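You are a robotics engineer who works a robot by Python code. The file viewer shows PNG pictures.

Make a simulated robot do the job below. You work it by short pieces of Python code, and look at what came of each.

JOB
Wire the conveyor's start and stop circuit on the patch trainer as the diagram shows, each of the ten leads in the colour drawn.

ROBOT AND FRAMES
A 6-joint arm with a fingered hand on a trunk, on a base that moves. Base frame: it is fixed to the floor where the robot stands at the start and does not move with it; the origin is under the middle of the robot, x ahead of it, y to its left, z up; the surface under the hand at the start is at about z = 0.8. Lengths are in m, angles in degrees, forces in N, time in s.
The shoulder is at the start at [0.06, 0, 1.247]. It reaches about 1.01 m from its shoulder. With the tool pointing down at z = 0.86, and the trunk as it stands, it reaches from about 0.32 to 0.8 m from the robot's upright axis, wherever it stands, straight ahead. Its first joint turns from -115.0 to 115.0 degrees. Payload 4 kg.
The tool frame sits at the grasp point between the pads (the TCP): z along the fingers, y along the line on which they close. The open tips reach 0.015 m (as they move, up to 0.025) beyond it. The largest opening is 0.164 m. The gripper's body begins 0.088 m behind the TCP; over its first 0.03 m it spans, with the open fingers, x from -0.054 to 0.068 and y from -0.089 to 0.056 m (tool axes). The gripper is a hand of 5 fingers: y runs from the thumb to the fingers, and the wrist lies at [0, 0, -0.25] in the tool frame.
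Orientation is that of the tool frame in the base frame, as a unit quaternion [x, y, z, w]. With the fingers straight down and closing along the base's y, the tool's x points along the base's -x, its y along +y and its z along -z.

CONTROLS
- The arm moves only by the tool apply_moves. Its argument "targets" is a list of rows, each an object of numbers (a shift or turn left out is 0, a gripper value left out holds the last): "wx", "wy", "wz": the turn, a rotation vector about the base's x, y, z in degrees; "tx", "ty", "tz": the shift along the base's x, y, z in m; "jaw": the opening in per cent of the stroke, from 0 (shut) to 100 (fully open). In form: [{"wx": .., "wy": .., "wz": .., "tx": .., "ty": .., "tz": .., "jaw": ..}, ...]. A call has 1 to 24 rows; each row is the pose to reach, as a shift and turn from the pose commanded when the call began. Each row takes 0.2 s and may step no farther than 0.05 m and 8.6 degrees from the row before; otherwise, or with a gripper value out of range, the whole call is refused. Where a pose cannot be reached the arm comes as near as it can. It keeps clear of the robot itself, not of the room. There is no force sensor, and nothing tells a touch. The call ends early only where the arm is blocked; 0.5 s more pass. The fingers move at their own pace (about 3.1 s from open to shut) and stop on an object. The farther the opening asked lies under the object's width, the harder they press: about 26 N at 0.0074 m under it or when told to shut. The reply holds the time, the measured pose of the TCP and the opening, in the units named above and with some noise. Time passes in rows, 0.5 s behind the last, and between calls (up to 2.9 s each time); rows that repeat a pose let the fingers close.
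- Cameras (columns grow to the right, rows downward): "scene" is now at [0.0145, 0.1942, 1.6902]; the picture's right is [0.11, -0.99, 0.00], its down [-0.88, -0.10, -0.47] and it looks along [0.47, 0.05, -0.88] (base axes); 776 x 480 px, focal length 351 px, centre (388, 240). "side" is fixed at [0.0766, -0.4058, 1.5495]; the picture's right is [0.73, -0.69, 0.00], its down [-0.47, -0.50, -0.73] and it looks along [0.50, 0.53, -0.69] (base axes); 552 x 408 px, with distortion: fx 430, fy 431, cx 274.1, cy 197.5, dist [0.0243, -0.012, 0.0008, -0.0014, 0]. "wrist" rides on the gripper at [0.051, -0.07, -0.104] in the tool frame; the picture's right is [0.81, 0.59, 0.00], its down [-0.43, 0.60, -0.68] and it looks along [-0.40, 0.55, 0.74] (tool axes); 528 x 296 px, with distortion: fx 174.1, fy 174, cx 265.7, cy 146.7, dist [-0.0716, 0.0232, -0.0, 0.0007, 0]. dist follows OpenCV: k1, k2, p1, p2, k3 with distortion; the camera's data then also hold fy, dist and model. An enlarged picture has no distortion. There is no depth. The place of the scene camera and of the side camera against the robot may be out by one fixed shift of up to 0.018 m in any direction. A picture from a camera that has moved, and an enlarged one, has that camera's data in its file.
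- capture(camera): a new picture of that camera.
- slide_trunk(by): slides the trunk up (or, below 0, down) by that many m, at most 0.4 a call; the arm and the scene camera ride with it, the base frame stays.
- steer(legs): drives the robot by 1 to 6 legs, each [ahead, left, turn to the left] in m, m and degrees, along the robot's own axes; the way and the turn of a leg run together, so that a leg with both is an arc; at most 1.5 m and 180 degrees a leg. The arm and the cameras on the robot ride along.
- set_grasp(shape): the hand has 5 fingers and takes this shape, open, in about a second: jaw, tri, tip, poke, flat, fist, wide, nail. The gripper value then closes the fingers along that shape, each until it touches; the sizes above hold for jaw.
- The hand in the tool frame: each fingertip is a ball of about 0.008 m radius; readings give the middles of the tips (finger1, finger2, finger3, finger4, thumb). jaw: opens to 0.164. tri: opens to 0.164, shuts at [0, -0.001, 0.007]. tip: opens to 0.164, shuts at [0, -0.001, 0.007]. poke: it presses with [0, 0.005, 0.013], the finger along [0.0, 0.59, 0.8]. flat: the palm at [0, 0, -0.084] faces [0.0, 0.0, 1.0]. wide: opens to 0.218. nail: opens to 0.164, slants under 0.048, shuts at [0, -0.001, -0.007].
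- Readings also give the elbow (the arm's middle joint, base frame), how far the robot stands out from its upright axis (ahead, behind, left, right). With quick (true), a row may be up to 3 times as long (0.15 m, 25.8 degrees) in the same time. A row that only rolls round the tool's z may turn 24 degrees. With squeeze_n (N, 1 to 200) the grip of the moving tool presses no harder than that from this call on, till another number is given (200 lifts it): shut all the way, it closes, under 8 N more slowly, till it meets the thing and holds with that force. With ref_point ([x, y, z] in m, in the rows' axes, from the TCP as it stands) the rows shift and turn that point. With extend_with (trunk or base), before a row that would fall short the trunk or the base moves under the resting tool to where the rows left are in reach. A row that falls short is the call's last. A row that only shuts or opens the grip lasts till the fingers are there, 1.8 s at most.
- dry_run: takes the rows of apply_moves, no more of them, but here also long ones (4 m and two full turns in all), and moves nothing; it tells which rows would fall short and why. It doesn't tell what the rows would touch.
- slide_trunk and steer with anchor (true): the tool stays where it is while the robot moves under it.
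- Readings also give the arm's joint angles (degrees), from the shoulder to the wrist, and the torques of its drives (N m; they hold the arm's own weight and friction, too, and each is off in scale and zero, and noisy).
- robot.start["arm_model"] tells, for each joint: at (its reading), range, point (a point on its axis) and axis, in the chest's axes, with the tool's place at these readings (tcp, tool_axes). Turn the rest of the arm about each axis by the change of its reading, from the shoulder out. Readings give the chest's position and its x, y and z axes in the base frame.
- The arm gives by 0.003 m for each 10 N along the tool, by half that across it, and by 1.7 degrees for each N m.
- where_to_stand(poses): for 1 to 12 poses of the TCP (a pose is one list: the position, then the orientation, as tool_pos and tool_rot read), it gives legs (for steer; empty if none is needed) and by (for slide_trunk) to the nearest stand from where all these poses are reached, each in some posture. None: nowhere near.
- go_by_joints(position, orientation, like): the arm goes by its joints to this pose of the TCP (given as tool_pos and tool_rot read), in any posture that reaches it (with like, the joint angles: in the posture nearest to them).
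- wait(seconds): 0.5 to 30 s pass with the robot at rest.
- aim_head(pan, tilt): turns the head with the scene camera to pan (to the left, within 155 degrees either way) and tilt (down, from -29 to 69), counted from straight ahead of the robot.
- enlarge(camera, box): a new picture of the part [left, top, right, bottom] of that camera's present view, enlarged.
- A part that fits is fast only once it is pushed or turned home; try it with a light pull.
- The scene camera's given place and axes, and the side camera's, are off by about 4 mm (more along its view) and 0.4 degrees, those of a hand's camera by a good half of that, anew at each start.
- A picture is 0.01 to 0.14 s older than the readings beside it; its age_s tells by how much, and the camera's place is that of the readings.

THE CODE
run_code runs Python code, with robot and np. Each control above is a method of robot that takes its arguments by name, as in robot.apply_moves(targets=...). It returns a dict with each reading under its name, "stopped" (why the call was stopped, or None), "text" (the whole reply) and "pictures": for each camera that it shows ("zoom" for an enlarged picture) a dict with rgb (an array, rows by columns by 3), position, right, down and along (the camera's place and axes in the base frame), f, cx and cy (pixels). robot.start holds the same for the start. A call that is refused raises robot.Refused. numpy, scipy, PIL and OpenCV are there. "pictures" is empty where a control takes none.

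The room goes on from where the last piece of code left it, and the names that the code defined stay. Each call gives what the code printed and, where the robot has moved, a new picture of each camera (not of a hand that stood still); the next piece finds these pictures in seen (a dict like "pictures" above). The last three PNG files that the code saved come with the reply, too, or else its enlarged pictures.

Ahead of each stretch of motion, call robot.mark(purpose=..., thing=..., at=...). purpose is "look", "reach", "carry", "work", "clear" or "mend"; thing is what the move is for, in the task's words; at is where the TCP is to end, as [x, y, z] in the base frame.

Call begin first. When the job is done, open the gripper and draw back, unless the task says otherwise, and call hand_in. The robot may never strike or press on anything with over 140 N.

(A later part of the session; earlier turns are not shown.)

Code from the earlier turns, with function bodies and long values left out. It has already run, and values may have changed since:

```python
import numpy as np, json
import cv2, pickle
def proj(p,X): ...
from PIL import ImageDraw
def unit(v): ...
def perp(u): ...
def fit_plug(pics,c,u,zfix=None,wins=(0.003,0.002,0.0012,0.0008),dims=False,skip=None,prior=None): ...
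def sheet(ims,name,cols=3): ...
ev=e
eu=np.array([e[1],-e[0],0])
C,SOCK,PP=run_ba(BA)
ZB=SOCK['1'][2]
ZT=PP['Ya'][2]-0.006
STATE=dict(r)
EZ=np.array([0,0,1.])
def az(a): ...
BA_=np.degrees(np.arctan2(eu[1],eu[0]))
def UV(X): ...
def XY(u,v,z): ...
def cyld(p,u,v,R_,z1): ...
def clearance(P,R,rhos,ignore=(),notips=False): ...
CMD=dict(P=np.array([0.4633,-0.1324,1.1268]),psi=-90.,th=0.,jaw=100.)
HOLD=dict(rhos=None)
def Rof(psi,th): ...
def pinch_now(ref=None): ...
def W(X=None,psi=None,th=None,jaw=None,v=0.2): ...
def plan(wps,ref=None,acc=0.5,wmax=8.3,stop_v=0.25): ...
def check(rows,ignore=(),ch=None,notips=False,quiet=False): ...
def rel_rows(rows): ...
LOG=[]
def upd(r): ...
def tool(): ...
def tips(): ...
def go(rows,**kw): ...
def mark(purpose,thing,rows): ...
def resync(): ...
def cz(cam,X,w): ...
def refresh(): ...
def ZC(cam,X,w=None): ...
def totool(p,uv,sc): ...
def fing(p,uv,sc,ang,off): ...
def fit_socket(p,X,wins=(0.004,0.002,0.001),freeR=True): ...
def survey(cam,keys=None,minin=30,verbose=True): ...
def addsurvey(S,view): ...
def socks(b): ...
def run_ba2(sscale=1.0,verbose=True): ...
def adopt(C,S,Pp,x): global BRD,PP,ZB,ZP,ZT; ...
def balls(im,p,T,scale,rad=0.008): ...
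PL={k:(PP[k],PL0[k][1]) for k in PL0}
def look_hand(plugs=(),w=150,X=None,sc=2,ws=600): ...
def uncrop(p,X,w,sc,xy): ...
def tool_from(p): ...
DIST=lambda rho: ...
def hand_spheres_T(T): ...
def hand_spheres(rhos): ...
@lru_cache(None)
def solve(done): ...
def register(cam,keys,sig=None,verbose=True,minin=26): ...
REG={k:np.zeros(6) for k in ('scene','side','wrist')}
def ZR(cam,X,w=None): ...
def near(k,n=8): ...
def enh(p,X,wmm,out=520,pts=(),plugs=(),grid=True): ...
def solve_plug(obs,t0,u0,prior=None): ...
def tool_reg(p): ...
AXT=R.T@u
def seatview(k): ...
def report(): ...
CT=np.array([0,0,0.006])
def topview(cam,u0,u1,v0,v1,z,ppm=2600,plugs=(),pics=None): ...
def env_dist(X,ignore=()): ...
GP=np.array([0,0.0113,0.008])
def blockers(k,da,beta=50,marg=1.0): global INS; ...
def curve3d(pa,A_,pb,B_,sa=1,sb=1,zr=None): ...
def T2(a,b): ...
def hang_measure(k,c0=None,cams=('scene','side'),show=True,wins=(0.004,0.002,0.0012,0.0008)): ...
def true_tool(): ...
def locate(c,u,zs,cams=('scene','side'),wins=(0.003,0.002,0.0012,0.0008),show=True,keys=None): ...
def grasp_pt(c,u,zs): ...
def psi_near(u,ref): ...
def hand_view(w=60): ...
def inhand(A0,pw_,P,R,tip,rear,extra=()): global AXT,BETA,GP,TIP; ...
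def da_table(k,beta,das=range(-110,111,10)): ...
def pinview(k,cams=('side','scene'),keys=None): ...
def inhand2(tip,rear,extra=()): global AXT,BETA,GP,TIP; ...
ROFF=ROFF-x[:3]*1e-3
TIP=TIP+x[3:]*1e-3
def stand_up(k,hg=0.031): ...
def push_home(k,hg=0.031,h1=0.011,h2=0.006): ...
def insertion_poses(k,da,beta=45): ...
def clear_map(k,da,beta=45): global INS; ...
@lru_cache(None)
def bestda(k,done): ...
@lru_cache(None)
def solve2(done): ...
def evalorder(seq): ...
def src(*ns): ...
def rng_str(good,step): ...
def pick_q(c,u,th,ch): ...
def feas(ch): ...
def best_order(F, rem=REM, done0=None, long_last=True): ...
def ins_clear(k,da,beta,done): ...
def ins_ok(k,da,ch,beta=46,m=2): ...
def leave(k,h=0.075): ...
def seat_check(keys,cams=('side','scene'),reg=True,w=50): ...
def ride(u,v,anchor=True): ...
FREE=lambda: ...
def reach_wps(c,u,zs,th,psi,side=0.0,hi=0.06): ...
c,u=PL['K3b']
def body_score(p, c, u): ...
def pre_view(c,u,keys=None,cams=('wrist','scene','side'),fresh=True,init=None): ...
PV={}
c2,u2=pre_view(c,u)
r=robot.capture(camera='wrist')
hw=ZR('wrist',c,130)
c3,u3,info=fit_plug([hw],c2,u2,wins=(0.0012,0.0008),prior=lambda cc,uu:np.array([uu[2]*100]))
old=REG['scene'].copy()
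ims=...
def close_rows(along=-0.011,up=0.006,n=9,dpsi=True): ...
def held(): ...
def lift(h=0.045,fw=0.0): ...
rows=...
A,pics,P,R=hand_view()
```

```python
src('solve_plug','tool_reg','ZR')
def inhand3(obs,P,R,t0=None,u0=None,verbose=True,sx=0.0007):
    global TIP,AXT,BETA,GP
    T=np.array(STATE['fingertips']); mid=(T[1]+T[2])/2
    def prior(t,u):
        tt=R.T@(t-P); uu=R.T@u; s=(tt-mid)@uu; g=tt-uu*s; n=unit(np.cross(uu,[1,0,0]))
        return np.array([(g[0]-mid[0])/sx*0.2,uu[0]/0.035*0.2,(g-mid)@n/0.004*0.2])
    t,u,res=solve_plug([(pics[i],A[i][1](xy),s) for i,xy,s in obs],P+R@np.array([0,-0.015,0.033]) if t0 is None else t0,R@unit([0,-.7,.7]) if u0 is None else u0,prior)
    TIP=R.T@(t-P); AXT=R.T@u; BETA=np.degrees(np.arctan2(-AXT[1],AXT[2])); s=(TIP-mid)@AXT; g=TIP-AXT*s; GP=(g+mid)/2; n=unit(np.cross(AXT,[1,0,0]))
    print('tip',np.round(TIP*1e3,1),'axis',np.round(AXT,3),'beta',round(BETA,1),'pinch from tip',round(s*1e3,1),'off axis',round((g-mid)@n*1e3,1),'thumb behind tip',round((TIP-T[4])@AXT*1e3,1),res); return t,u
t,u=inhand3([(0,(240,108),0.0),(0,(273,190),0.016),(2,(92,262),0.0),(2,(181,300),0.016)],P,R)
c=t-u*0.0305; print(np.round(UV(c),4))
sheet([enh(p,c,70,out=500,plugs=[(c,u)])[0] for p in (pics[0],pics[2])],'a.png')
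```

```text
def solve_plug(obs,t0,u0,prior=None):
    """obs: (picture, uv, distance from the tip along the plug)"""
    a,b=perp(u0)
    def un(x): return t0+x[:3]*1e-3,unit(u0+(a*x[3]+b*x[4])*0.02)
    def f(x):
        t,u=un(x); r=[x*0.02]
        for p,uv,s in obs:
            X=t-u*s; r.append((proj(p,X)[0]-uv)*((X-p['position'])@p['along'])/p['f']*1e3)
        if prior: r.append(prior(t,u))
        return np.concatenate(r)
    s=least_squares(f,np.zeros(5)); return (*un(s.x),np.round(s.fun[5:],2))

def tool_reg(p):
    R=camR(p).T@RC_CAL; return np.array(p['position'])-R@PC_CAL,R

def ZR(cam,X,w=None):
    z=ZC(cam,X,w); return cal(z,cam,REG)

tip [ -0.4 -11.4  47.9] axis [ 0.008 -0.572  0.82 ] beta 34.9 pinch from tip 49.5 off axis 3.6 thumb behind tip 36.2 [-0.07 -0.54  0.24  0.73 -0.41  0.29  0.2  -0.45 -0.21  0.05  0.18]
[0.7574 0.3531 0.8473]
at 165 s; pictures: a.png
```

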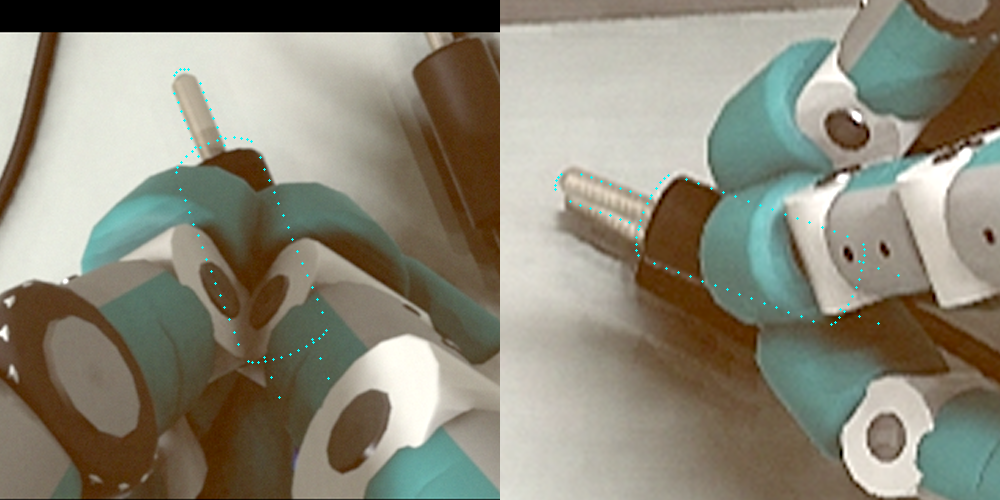

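```python
def inhand3(obs,P,R,t0=None,u0=None,sx=0.0007,sp=(0.040,0.003),off=(0.0025,0.002),sb=None):
    global TIP,AXT,BETA,GP
    T=np.array(STATE['fingertips']); mid=(T[1]+T[2])/2
    def prior(t,u):
        tt=R.T@(t-P); uu=R.T@u; s=(tt-mid)@uu; g=tt-uu*s; n=unit(np.cross(uu,[1,0,0]))
        return np.array([(g[0]-mid[0])/sx*0.2,uu[0]/0.035*0.2,((g-mid)@n-off[0])/off[1]*0.2,(s-sp[0])/sp[1]*0.2])
    t,u,res=solve_plug([(pics[i],A[i][1](xy),s) for i,xy,s in obs],P+R@np.array([0,-0.015,0.033]) if t0 is None else t0,R@unit([0,-.7,.7]) if u0 is None else u0,prior)
    TIP=R.T@(t-P); AXT=R.T@u; BETA=np.degrees(np.arctan2(-AXT[1],AXT[2])); s=(TIP-mid)@AXT; g=TIP-AXT*s; GP=(g+mid)/2; n=unit(np.cross(AXT,[1,0,0]))
    print('tip',np.round(TIP*1e3,1),'axis',np.round(AXT,3),'beta',round(BETA,1),'pinch from tip',round(s*1e3,1),'off axis',round((g-mid)@n*1e3,1),'thumb behind tip',round((TIP-T[4])@AXT*1e3,1),res); return t,u
t,u=inhand3([(0,(240,108),0.0),(0,(273,190),0.016)],P,R)
c=t-u*0.0305
c5,u5,info=fit_plug([pics[0]],c,u,wins=(0.0012,0.0008)); print(np.round(R.T@(c5+u5*0.0305-P)*1e3,1),R.T@u5,info)
sheet([enh(pics[0],t-u*0.012,40,out=500,plugs=[(c,u)])[0],enh(pics[2],c,70,out=500,plugs=[(c,u)])[0],enh(pics[2],t-u*0.01,40,out=500)[0]],'a.png')
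```

```text
tip [ -1.1 -10.5  49.5] axis [-0.026 -0.497  0.867] beta 29.8 pinch from tip 50.5 off axis 0.8 thumb behind tip 38.3 [ 0.01 -0.17 -0.01  0.23  0.08 -0.15 -0.17  0.7 ]
[ -0.1 -11.5  46.1] [-0.0387 -0.4931  0.8691] {'n': [39], 'med': 0.072, 'D': {'Rb': 0.0061, 'Lb': 0.029, 'Rp': 0.002, 'Lp': 0.016, 'Rr': 0.0035, 'Lr': 0.008}}
at 165 s; pictures: a.png
```

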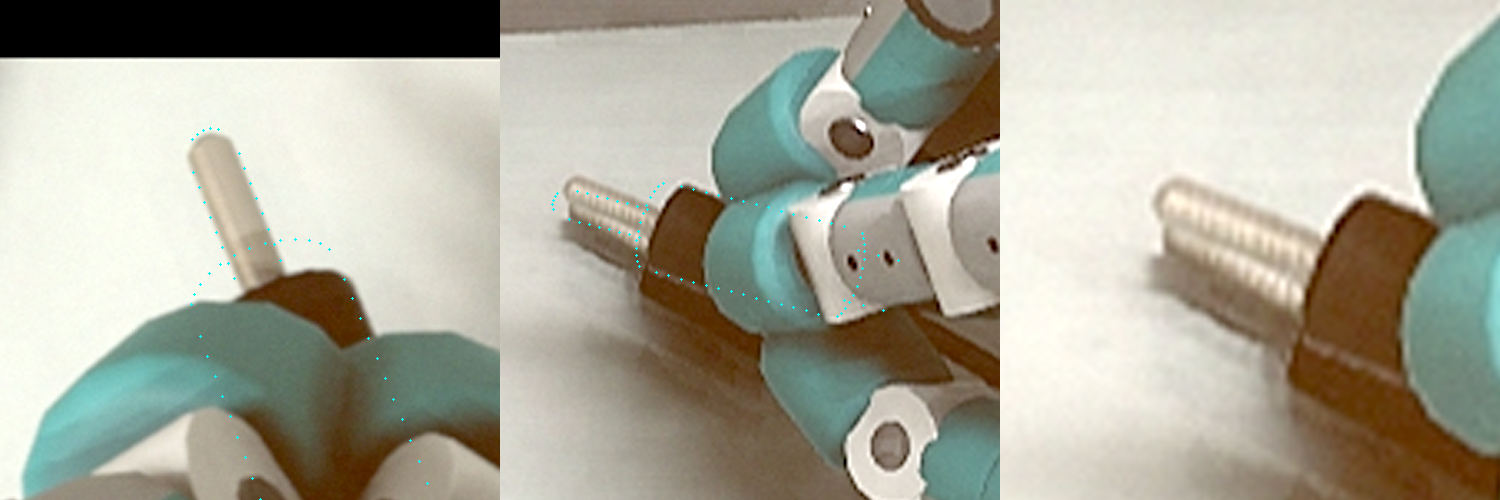

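```python
def set_hand(t,u,P,R,res=''):
    global TIP,AXT,BETA,GP
    T=np.array(STATE['fingertips']); mid=(T[1]+T[2])/2
    TIP=R.T@(t-P); AXT=R.T@u; BETA=np.degrees(np.arctan2(-AXT[1],AXT[2])); s=(TIP-mid)@AXT; g=TIP-AXT*s; GP=(g+mid)/2; n=unit(np.cross(AXT,[1,0,0]))
    print('tip',np.round(TIP*1e3,1),'axis',np.round(AXT,3),'beta',round(BETA,1),'pinch from tip',round(s*1e3,1),'off axis',round((g-mid)@n*1e3,1),'thumb behind tip',round((TIP-T[4])@AXT*1e3,1),res)
def hand_prior(P,R,beta=(45,8),sp=(0.040,0.003),off=(0.0025,0.002),sx=0.0007):
    T=np.array(STATE['fingertips']); mid=(T[1]+T[2])/2
    def prior(t,u):
        tt=R.T@(t-P); uu=R.T@u; s=(tt-mid)@uu; g=tt-uu*s; n=unit(np.cross(uu,[1,0,0]))
        return 0.2*np.array([(g[0]-mid[0])/sx,uu[0]/0.035,((g-mid)@n-off[0])/off[1],(s-sp[0])/sp[1],(np.degrees(np.arctan2(-uu[1],uu[2]))-beta[0])/beta[1]])
    return prior
def inhand3(obs,P,R,edge=(0,),**kw):
    pr=hand_prior(P,R,**kw)
    t,u,res=solve_plug([(pics[i],A[i][1](xy),s) for i,xy,s in obs],P+R@np.array([0,-0.015,0.035]),R@unit([0,-.7,.7]),pr); set_hand(t,u,P,R,res)
    if edge:
        c,u,info=fit_plug([pics[i] for i in edge],t-u*0.0305,u,wins=(0.0012,0.0008),prior=lambda c,u:pr(c+u*0.0305,u)); t=c+u*0.0305; set_hand(t,u,P,R,(info['n'],info['med']))
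    return t,u
t,u=inhand3([(0,(240,108),0.0),(2,(92,260),0.0),(2,(180,290),0.016)],P,R)
c=t-u*0.0305
sheet([enh(pics[0],t-u*0.012,40,out=500,plugs=[(c,u)])[0],enh(pics[2],c,70,out=500,plugs=[(c,u)])[0]],'a.png')
```

```text
tip [ -0.4 -11.7  47.4] axis [ 0.01  -0.527  0.85 ] beta 31.8 pinch from tip 49.3 off axis 0.4 thumb behind tip 36.7 [-0.21 -0.51 -0.15  0.29  0.6   0.12 -0.23  0.06 -0.21  0.62 -0.33]
tip [  0.9 -12.3  43.9] axis [ 0.026 -0.531  0.847] beta 32.1 pinch from tip 46.6 off axis -1.7 thumb behind tip 34.0 ([40], 0.115)
at 165 s; pictures: a.png
```

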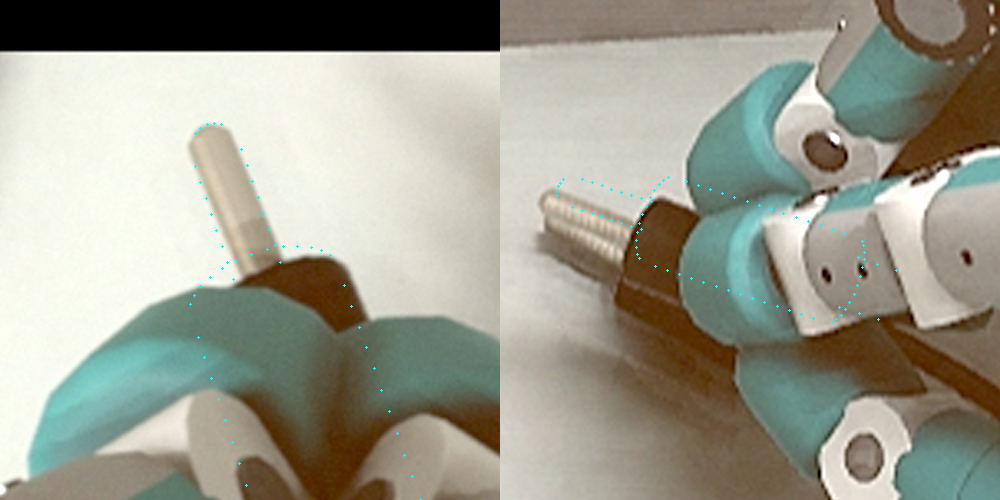

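```python
T=P+np.array(STATE['fingertips'])@R.T
def ring(p,X,r=0.008,n=24):
    a,b=perp(unit(X-p['position'])); return [X+r*(a*np.cos(x)+b*np.sin(x)) for x in np.linspace(0,2*np.pi,n,endpoint=False)]
def enh_pts(p,X,w,out,pts):
    im,f=enh(p,X,w,out=out); d=ImageDraw.Draw(im); o=f((0,0)); s=1/(f((1,0))[0]-o[0])
    for q in (proj(p,np.array(pts))-o)*s: d.ellipse([q[0]-1.5,q[1]-1.5,q[0]+1.5,q[1]+1.5],fill=(255,255,0))
    return im
X=T.mean(0)
sheet([enh_pts(p,X,90,700,[q for t_ in T for q in ring(p,t_)]) for p in (pics[0],pics[2])],'a.png')
print([ (l['clock'],np.round(np.array(l['fingertips'])*1e3,1).tolist()) for l in LOG if l.get('gripper_width',1)<0.003][:14])
```

```text
[(52.7, [[4.5, 0.6, 6.5], [8.5, 8.2, 4.9], [-10.5, 8.5, 6.0], [-3.7, -0.1, 5.6], [0.2, -8.0, 6.6]]), (70.9, [[7.4, -2.4, 11.6], [5.6, 4.0, 10.0], [-4.6, 6.7, 10.6], [-6.6, -2.9, 10.4], [-0.3, -8.5, 10.5]]), (72.3, [[7.4, -2.4, 11.6], [5.6, 4.0, 10.0], [-4.6, 6.7, 10.6], [-6.6, -2.9, 10.4], [-0.3, -8.5, 10.5]]), (76.4, [[7.4, -2.4, 11.6], [5.6, 4.0, 10.0], [-4.6, 6.7, 10.6], [-6.6, -2.9, 10.4], [-0.3, -8.5, 10.5]]), (79.6, [[7.4, -2.4, 11.6], [5.6, 4.0, 10.0], [-4.6, 6.7, 10.6], [-7.4, -3.9, 10.0], [0.4, -8.3, 10.1]]), (83.0, [[7.4, -2.4, 11.6], [5.6, 4.0, 10.0], [-4.6, 6.7, 10.6], [-7.4, -3.9, 10.0], [0.4, -8.3, 10.1]]), (84.5, [[7.4, -2.4, 11.6], [5.6, 4.0, 10.0], [-4.6, 6.7, 10.6], [-7.4, -3.9, 10.0], [0.4, -8.3, 10.1]]), (85.1, [[7.4, -2.4, 11.6], [5.6, 4.0, 10.0], [-4.6, 6.7, 10.6], [-7.4, -3.9, 10.0], [0.4, -8.3, 10.1]]), (85.6, [[7.4, -2.4, 11.6], [5.6, 4.0, 10.0], [-4.6, 6.7, 10.6], [-7.4, -3.9, 10.0], [0.4, -8.3, 10.1]]), (86.4, [[7.4, -2.4, 11.6], [5.6, 4.0, 10.0], [-4.6, 6.7, 10.6], [-7.4, -3.9, 10.0], [0.4, -8.3, 10.1]]), (88.6, [[7.4, -2.4, 11.6], [5.6, 4.0, 10.0], [-4.6, 6.7, 10.6],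 [-7.4, -3.9, 10.0], [0.4, -8.3, 10.1]]), (92.3, [[7.4, -2.4, 11.6], [5.6, 4.0, 10.0], [-4.6, 6.7, 10.6], [-6.2, -4.6, 10.2], [0.4, -8.3, 10.1]]), (94.4, [[7.4, -2.4, 11.6], [5.6, 4.0, 10.0], [-4.6, 6.7, 10.6], [-6.2, -4.6, 10.2], [0.4, -8.3, 10.1]]), (95.1, [[7.4, -2.4, 11.6], [5.6, 4.0, 10.0], [-4.6, 6.7, 10.6], [-6.2, -4.6, 10.2], [0.4, -8.3, 10.1]])]
at 165 s; pictures: a.png
```

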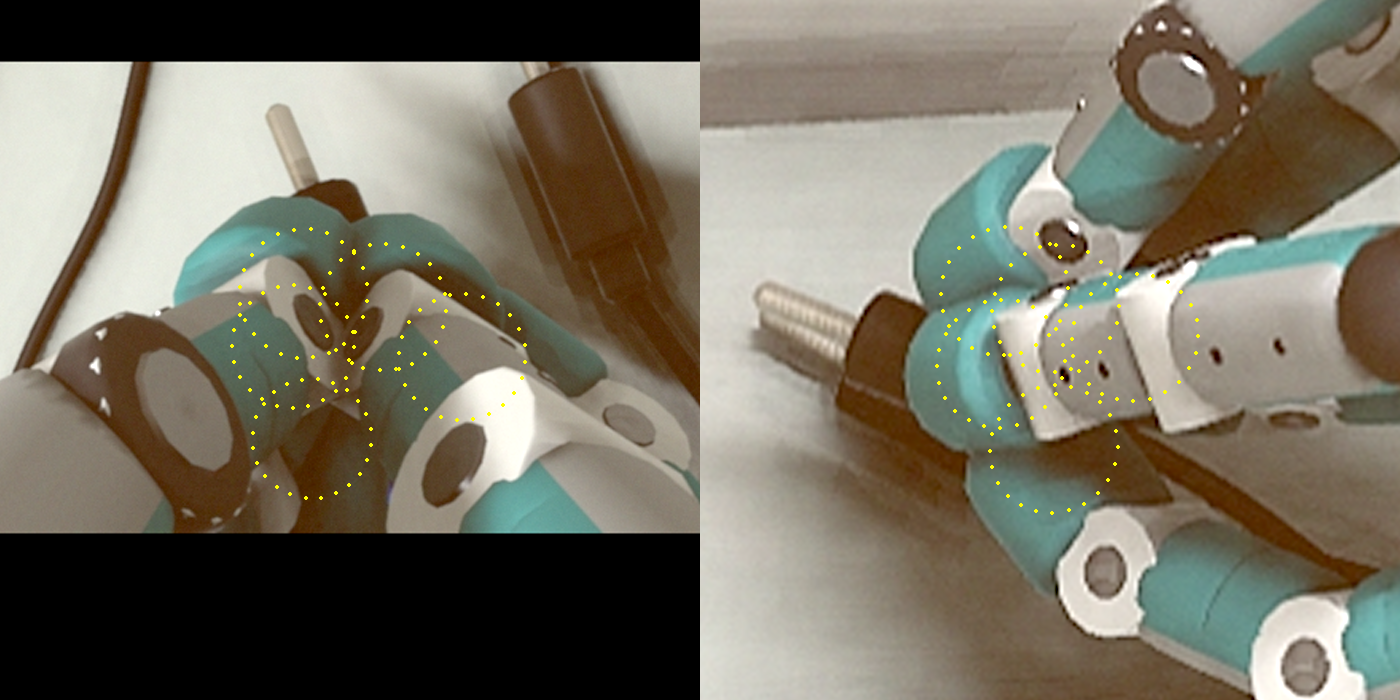

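```python
HOLD['rhos']=np.array(STATE['fingertips'])
TIP=np.array([0,-0.012,0.046]); BETA=33.; AXT=np.array([0,-np.sin(np.radians(33)),np.cos(np.radians(33))])
k='13'; S_=SOCK[k]; ps=BA_+180-100-360
print(np.round(UV(pinch_now(TIP)),3))
rows=plan([W(XY(0.70,0.33,ZB+0.03),psi=-290,th=18),W(XY(0.57,0.27,ZB+0.042),psi=-276,th=-22),W(S_+EZ*0.018,psi=ps,th=-35,v=0.12)],ref=TIP)
if check(rows):
    mark('carry','black plug to socket 13',rows); go(rows); tips()
    A,pics,P,R,t,u=pinview(k,keys=FREE())
```

```text
[0.775 0.377 0.843]
14 rows; joints [ -8.  24.  97. -55.  42.  53.] [ 11.  47. 132.  65.  47. 146.] jump 13 OK | nearest [(38.1, 'plug 4', 'f4', 13), (38.6, 'plug A1t', 'f2tip', 13), (43.8, 'relay', 'f1tip', 11)]
t 168.6 err mm [ 0.2 -2.2  0.4] deg [ 0.1  0.2 -0.4] width 0.0001 q [ -8.  24. 132. -54.  44. 144.] stopped None
tips mm [[6.4, 4.3, 9.8], [10.8, 14.2, 4.5], [-10.6, 13.9, 4.6], [-6.7, 2.8, 9.9], [-0.2, -3.6, 9.3]]
wrist 3(-2.6,-0.3|8.3,48) 13(-2.3,-1.2|8.2,48) 23(-1.6,-2.4|8.0,46) M+(-1.1,-3.3|7.9,38) 2R(-3.8,0.5|8.2,48) 14(-3.0,-1.3|8.1,48) A1b(-2.7,-1.9|8.1,37) A2(-3.4,-1.9|8.0,36)
 -> [ 1.23 -3.02  1.17  0.24  0.09  0.04] rms 0.65
true-cmd [ 1.  -1.1  0.7] tip-socket [ 0.54 -1.11 18.75] axis [-0.0069 -0.0349 -0.9994]
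at 169 s; pictures: scene, wrist, side, a.png
```

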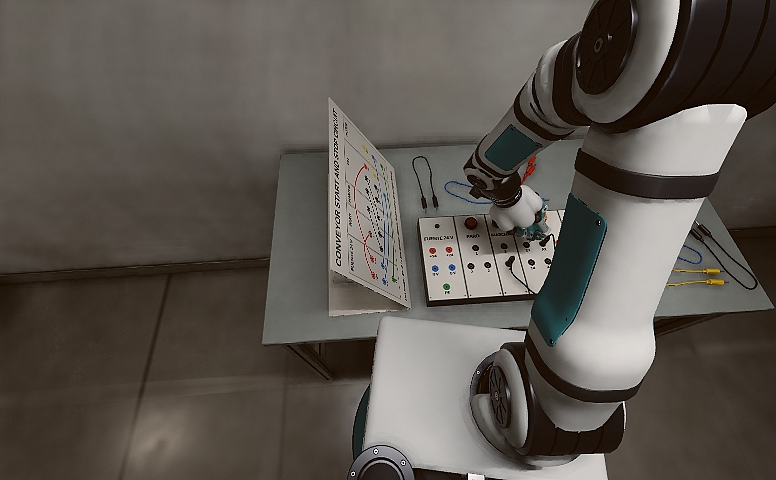

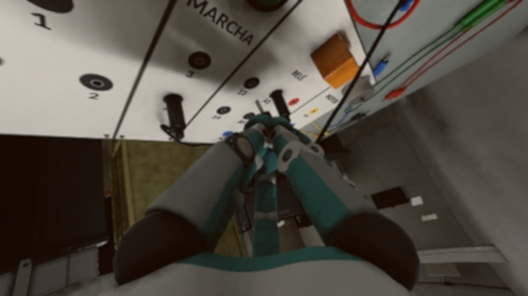

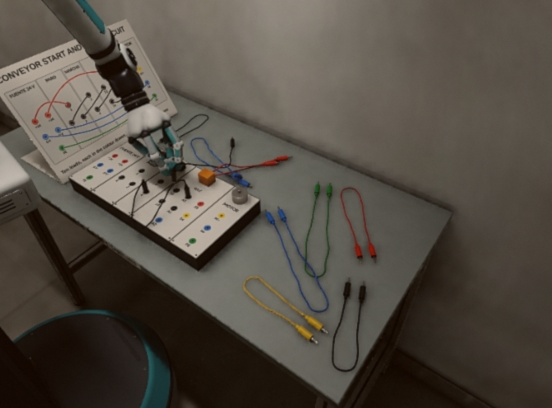

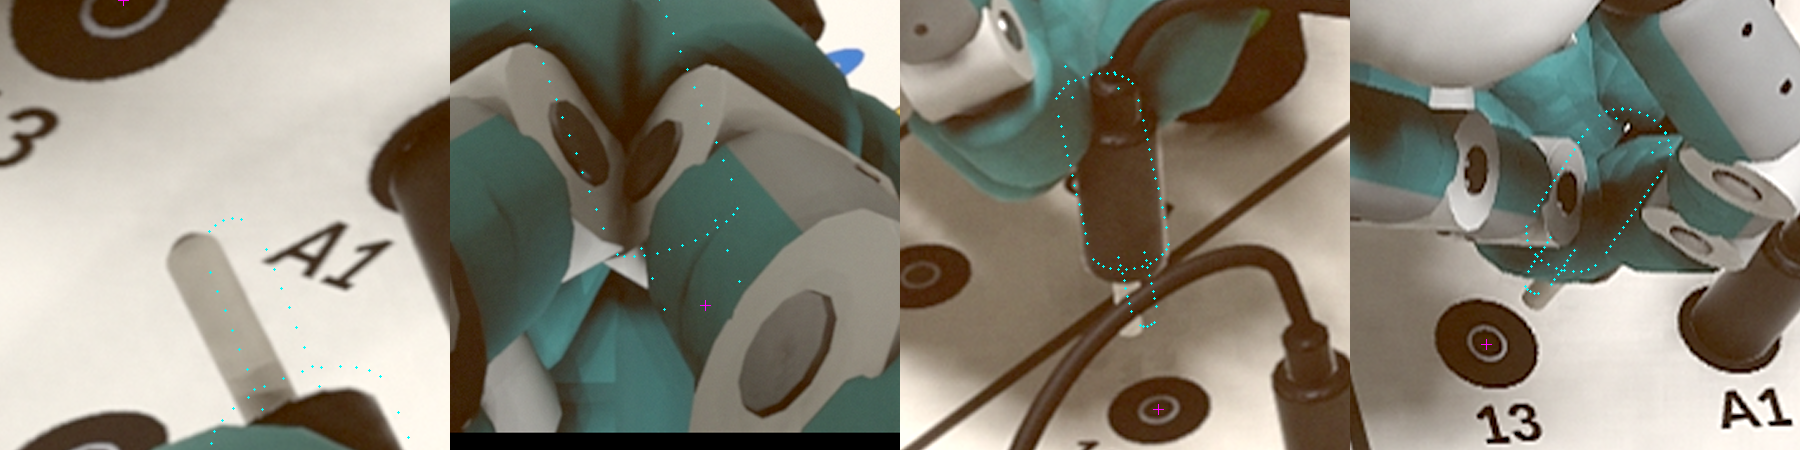

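```python
refresh()
im1=topview('side',0.50,0.86,-0.02,0.50,ZT+0.003,ppm=2600)
im1.save('a.png')
X=XY(0.62,0.25,ZT+0.03)
enh(ZR('side',X,120),X,330,out=1000)[0].save('b.png')
```

```text
at 169 s; pictures: a.png, b.png
```

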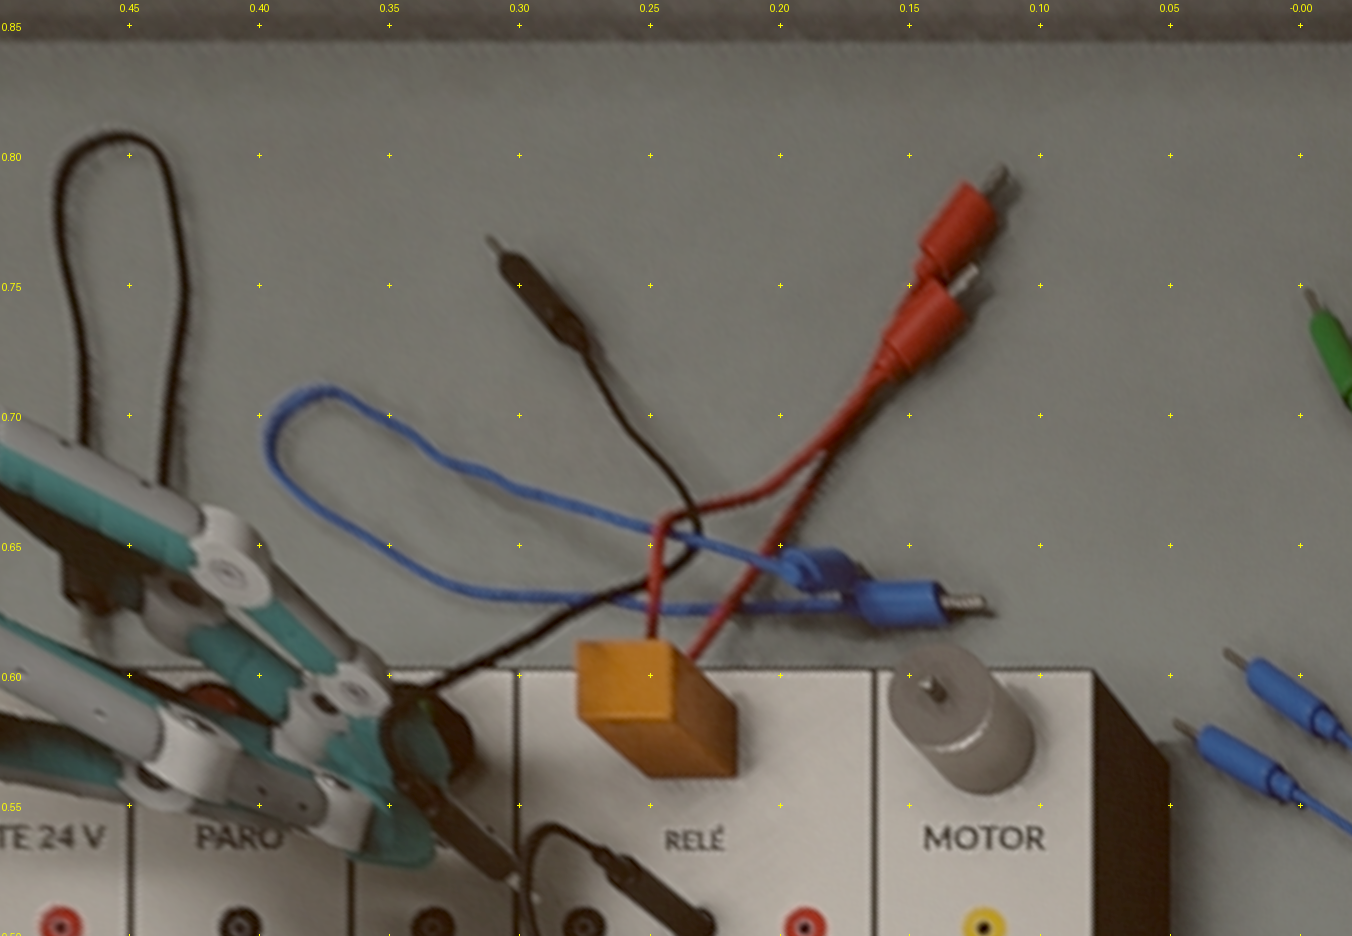

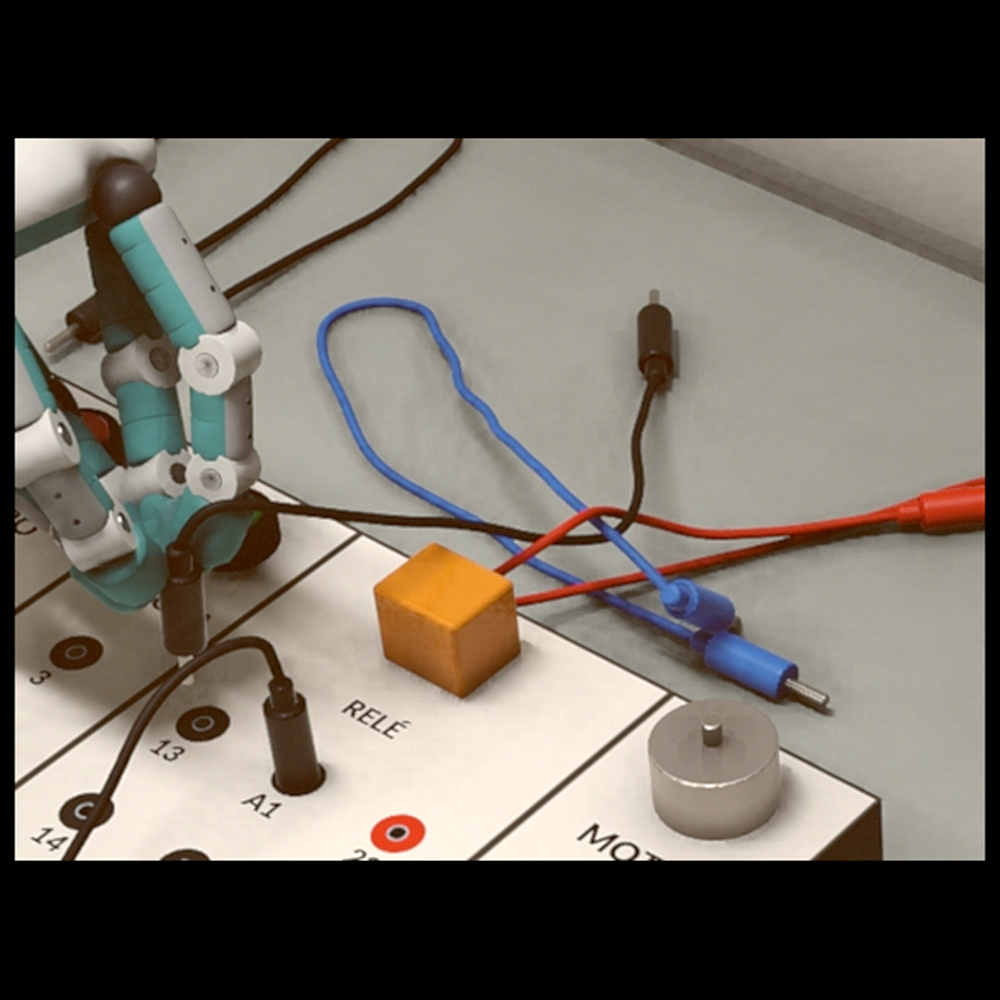

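```python
A,pics,P,R,t,u=pinview(k,keys=FREE())
pr=hand_prior(P,R,beta=(35,10),sp=(0.046,0.005),off=(0.002,0.004),sx=0.001)
t,u,res=solve_plug([(pics[0],A[0][1]((183,234)),0.0),(pics[2],A[2][1]((231,336)),0.0),(pics[2],A[2][1]((212,78)),0.053),(pics[3],A[3][1]((176,305)),0.0)],t,u,pr); set_hand(t,u,P,R,res)
c,u,info=fit_plug([pics[0],pics[2]],t-u*0.0305,u,wins=(0.0012,0.0008),prior=lambda c,u:pr(c+u*0.0305,u)); t=c+u*0.0305; set_hand(t,u,P,R,(info['n'],info['med'])); print(np.round((t-S_)*1e3,1),u)
sheet([enh(p,t-u*s,w,out=500,plugs=[(c,u)])[0] for p,s,w in ((pics[0],0.008,36),(pics[2],0.025,70),(pics[3],0.02,70))],'a.png')
```

```text
wrist 3(-2.5,-0.3|8.3,48) 13(-2.1,-1.2|8.2,48) 23(-1.7,-2.5|8.0,46) M+(-1.3,-3.2|7.9,38) 2R(-3.8,0.6|8.2,48) 14(-2.9,-1.2|8.1,48) A1b(-2.6,-1.7|8.0,35) A2(-3.4,-1.9|8.0,36)
 -> [ 1.   -2.9   1.2   0.21  0.04  0.02] rms 0.28
true-cmd [ 0.9 -1.   0.8] tip-socket [ 0.49 -1.01 18.76] axis [-0.006  -0.0352 -0.9994]
tip [ -2.8 -13.3  46.5] axis [-0.064 -0.637  0.768] beta 39.7 pinch from tip 49.8 off axis 5.7 thumb behind tip 34.9 [-0.15 -0.26 -0.05 -0.23 -0.05  0.03  0.31  0.02  0.06 -0.37  0.19  0.15  0.09]
tip [ -2.8 -12.7  46.1] axis [-0.056 -0.646  0.761] beta 40.3 pinch from tip 49.0 off axis 6.5 thumb behind tip 34.0 ([29, 55], 0.112)
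[-2.3 -0.5 18.3] [-0.062   0.0926 -0.9938]
at 169 s; pictures: a.png
```

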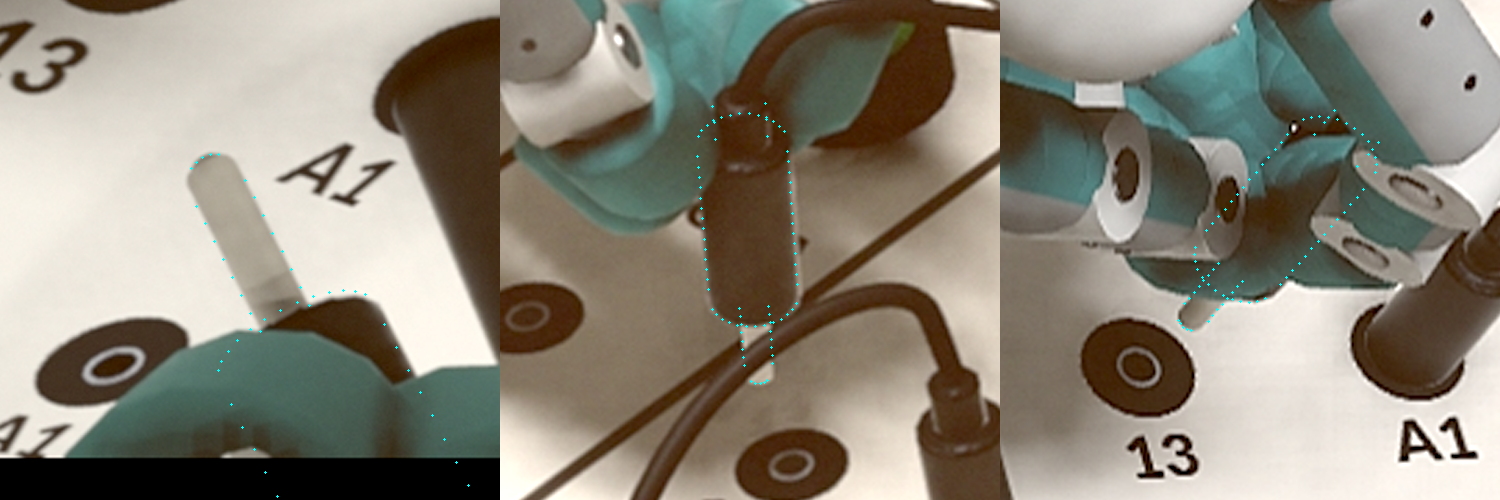

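```python
def aim(k,t,h,th=None,v=0.04):
    """rows that bring the measured tip t to height h over the socket"""
    off=t-pinch_now(TIP); return plan([W(SOCK[k]+EZ*h-off,th=th,v=v)],ref=TIP)
def pin_auto(k,cams=('side','scene'),use=(0,2),**kw):
    global A,pics,P,R
    A,pics,P,R,t,u=pinview(k,cams=cams,keys=FREE()); T=np.array(STATE['fingertips']); mid=(T[1]+T[2])/2
    s0=(TIP-mid)@AXT; o0=(TIP-AXT*s0-mid)@unit(np.cross(AXT,[1,0,0]))
    pr=hand_prior(P,R,beta=(BETA,4),sp=(s0,0.002),off=(o0,0.002),sx=0.001)
    c,u,info=fit_plug([pics[i] for i in use],t-u*0.0305,u,wins=(0.002,0.0012,0.0008),prior=lambda c,u:pr(c+u*0.0305,u)); t=c+u*0.0305
    set_hand(t,u,P,R,(info['n'],info['med'])); print('tip-socket',np.round((t-SOCK[k])*1e3,2),'axis',np.round(u,3))
    A=[enh(p,t-u*s,w,out=450,plugs=[(c,u)],pts=[SOCK[k]]) for p,s,w in zip(pics,(0.004,0.045,0.02,0.015),(30,40,70,60))]
    sheet([a[0] for a in A],'a.png',4); return t,u
rows=aim(k,t,0.004,th=-40); check(rows); go(rows); tips(); t,u=pin_auto(k,use=(0,2,3))
```

```text
2 rows; joints [-11.  27. 130. -59.  46. 149.] [-10.  30. 131. -57.  47. 152.] jump 5 OK | nearest [(26.5, 'plug 4', 'f4', 1), (28.2, 'board', 'f5tip', 1), (36.1, 'plug A1t', 'f2tip', 1)]
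t 170.0 err mm [ 0.2  0.3 -0.9] deg [-0.1  0.   0. ] width 0.0001 q [-11.  29. 130. -59.  48. 152.] stopped None
tips mm [[6.4, 4.3, 9.8], [10.8, 14.2, 4.5], [-10.6, 13.9, 4.6], [-6.7, 2.8, 9.9], [-0.2, -3.6, 9.3]]
wrist 1(-3.2,1.5|8.2,38) 3(-2.7,1.1|8.2,48) 13(-2.4,1.0|8.1,45) 23(-2.0,0.8|7.9,42) M+(-1.8,1.0|7.8,32) 2R(-3.3,1.3|8.1,48) 14(-2.6,1.0|8.0,46)
 -> [ 2.47 -1.88  0.75  0.2   0.07 -0.03] rms 0.25
true-cmd [ 0.6 -0.2  0.6] tip-socket [0.04 0.62 3.95] axis [-0.0564  0.0004 -0.9984]
tip [ -2.7 -12.4  46.6] axis [-0.069 -0.61   0.789] beta 37.7 pinch from tip 49.5 off axis 4.8 thumb behind tip 34.9 ([31, 57, 41], 0.106)
tip-socket [0.21 0.07 3.77] axis [-0.069 -0.045 -0.997]
at 170 s; pictures: scene, wrist, side, a.png
```

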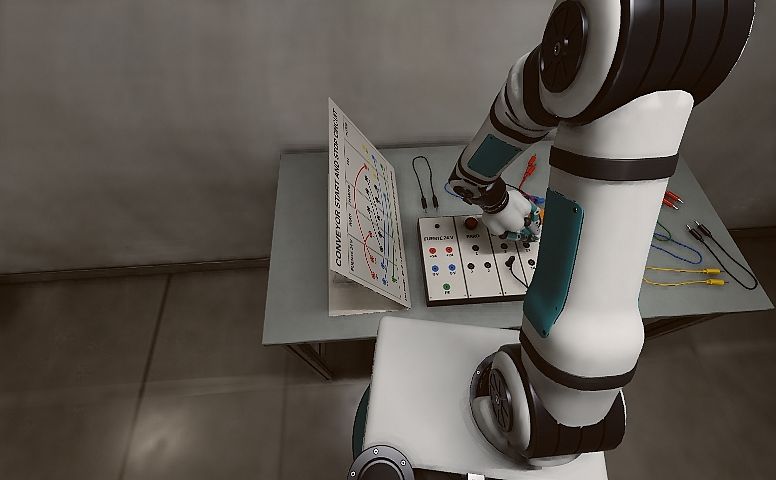

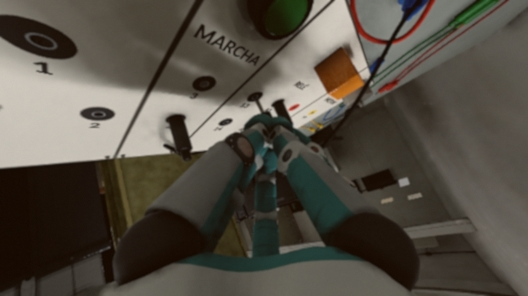

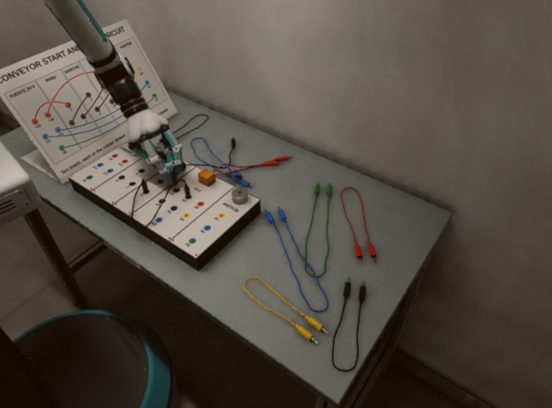

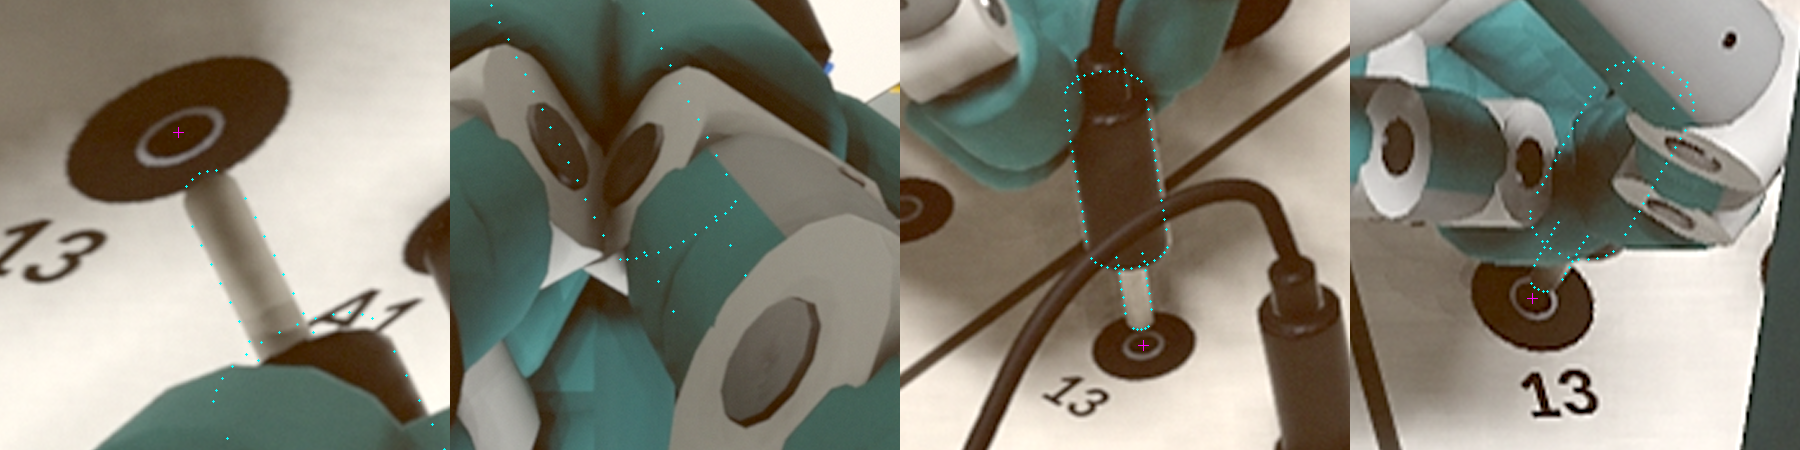

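```python
def enter(k,t,u,depth=0.009,st=0.7):
    off=t-pinch_now(TIP); sh=np.array([u[0],u[1],0])*0.045*st
    return plan([W(SOCK[k]-EZ*0.0025-off,v=0.02),W(SOCK[k]-EZ*depth-off+sh,v=0.015)],ref=TIP)
def stand_view(k,cams=('wrist','side','scene'),d0=0.005,u0=-EZ):
    refresh()
    for cam in cams: register(cam,FREE(),verbose=False)
    S_=SOCK[k]; c=S_+EZ*(0.0305-d0); pics=[ZR(cam,c,110 if cam=='wrist' else None) for cam in cams]
    def pr(c,u):
        x=c+u*((S_[2]-0.001-c[2])/u[2]); return (x-S_)[:2]*1e3*0.5
    best=None
    for dd in (-0.003,0,0.003):
        c2,u2,info=fit_plug(pics[1:2],c+EZ*dd,u0,wins=(0.002,0.0012,0.0008),prior=lambda c,u:np.concatenate([pr(c,u),(u-u0)[:2]*1.0]))
        if best is None or info['med']<best[2]['med']: best=(c2,u2,info)
    c,u,info=best; t=c+u*0.0305; print('depth',round((S_[2]-t[2])*1e3,1),'axis',np.round(u,3),info['n'],info['med'])
    sheet([enh(p,S_+EZ*0.018,65,out=480,plugs=[(c,u)],pts=[S_])[0] for p in pics],'a.png'); return c,u
rows=enter(k,t,u); mark('work','black plug into socket 13',rows); go(rows); tips(); c,u=stand_view(k)
```

```text
t 171.5 err mm [ 0.1 -1.  -1. ] deg [-0.1  0.   0. ] width 0.0001 q [-11.  31. 130. -60.  47. 154.] stopped None
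tips mm [[6.2, 3.8, 8.7], [10.8, 14.2, 4.5], [-10.6, 13.9, 4.6], [-6.7, 2.8, 9.9], [-0.2, -3.6, 9.3]]
depth 6.5 axis [-0.046 -0.024 -0.999] [52] 0.072
at 171 s; pictures: scene, wrist, side, a.png
```

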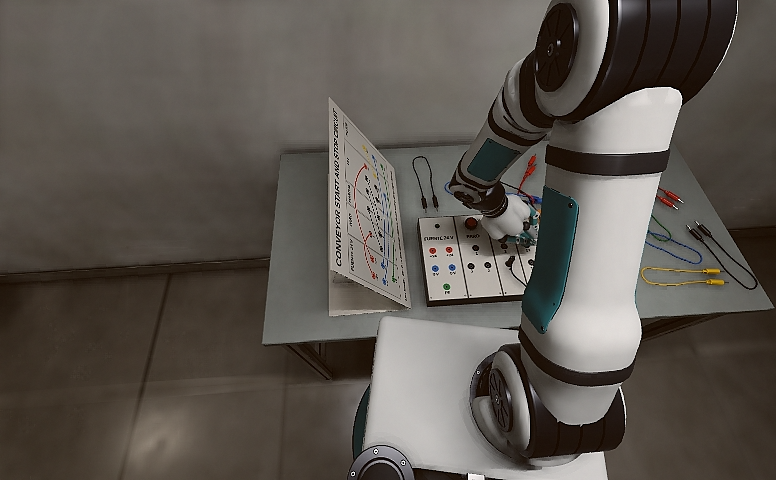

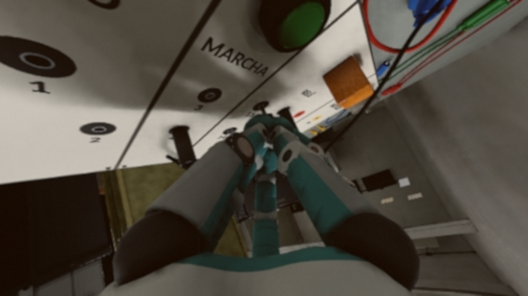

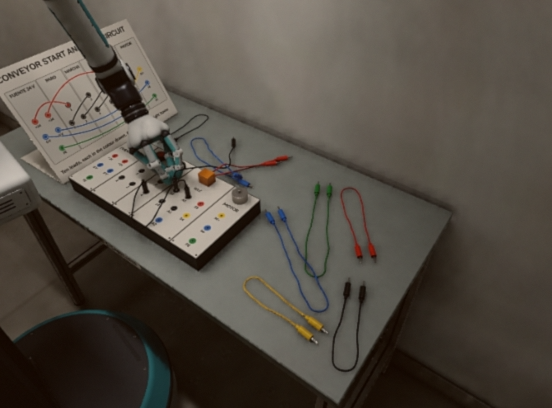

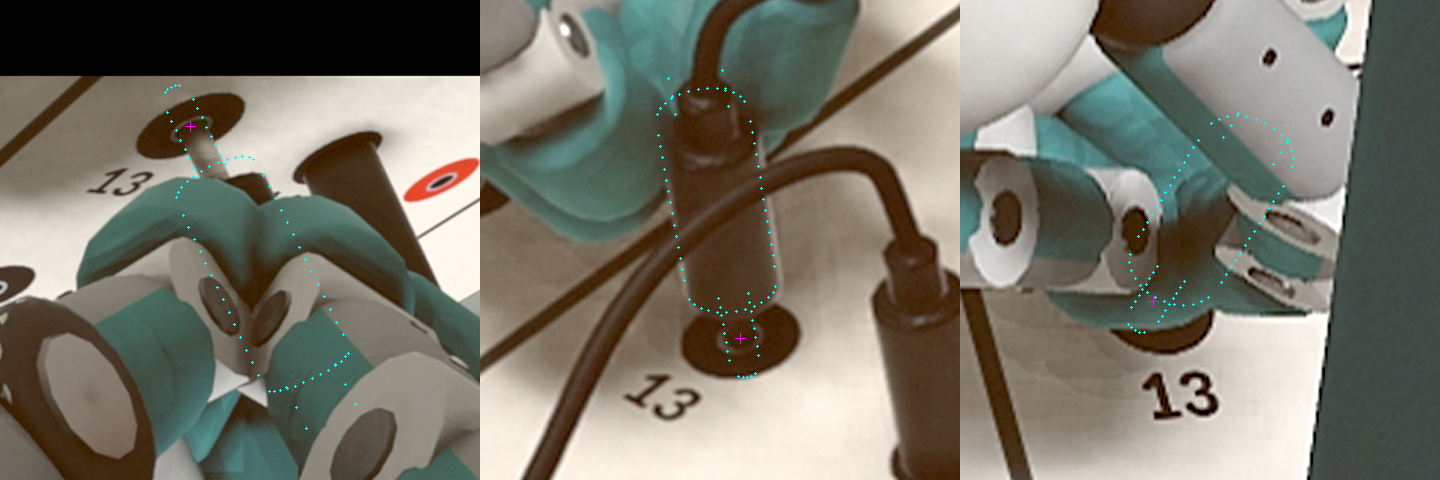

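```python
rows=stand_up(k); print([(round(w['th']),round(w['jaw'])) for w in rows]); ok=check(rows)
if ok:
    go(rows); tips(); HOLD['rhos']=None; c,u=stand_view(k)
    P,R=true_tool(); print('tips over socket',np.round(((P+np.array(STATE['fingertips'])@R.T-S_)@np.stack([eu,ev,EZ]).T)*1e3,1).tolist(),'CT-plug',np.round((P+R@CT-c)*1e3,1))
```

```text
[(-34, 0), (-29, 0), (-23, 0), (-19, 5), (-16, 11), (-14, 17), (-9, 21), (-6, 21), (-3, 20), (0, 20)]
10 rows; joints [ -8.  21. 130. -57.  26.  74.] [ 16.  29. 133.   0.  41. 149.] jump 12 OK | nearest [(6.1, 'plug A1t', 'f2tip', 9), (14.0, 'plug 4', 'f4', 5), (15.1, 'board', 'f5tip', 0)]
t 174.0 err mm [-0.  -1.2 -0.7] deg [-0.1  0.1  0.1] width 0.0341 q [ 16.  22. 130.  -0.  28.  74.] stopped None
tips mm [[23.3, -8.2, 6.2], [15.5, 24.5, 7.4], [-15.0, 22.1, 7.0], [-23.2, -7.1, 5.6], [-0.4, -23.8, 5.7]]
depth 2.3 axis [ 0.028  0.027 -0.999] [31] 0.071
tips over socket [[24.3, 3.2, 31.3], [10.9, -27.7, 30.3], [-18.7, -20.0, 30.8], [-21.7, 10.2, 32.1], [3.7, 22.7, 31.9]] CT-plug [ 0.9 -0.   3.4]
at 175 s; pictures: scene, wrist, side, a.png
```

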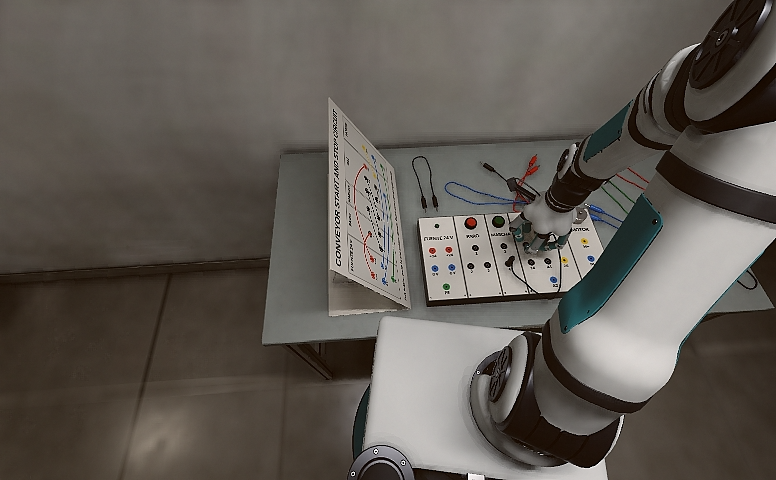

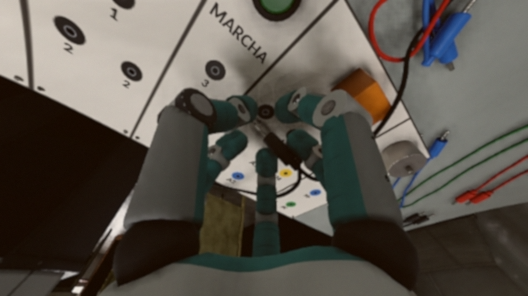

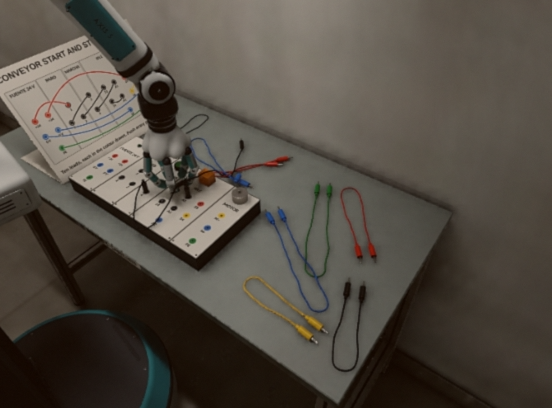

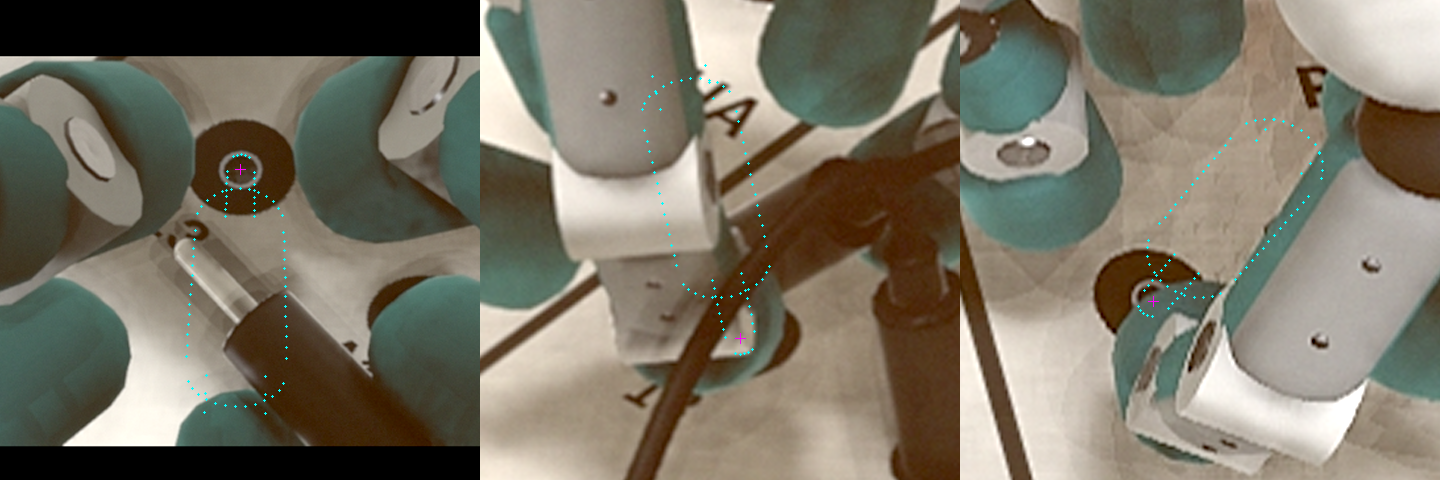

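```python
refresh()
for cam in ('wrist','side','scene'): register(cam,FREE(),verbose=False)
X=S_+EZ*0.02-ev*0.012
pics=[ZR('wrist',X,150),ZR('side',X),ZR('scene',X)]
A=[enh(p,X,w,out=640) for p,w in zip(pics,(100,90,90))]; sheet([a[0] for a in A],'a.png')
```

```text
at 175 s; pictures: a.png
```

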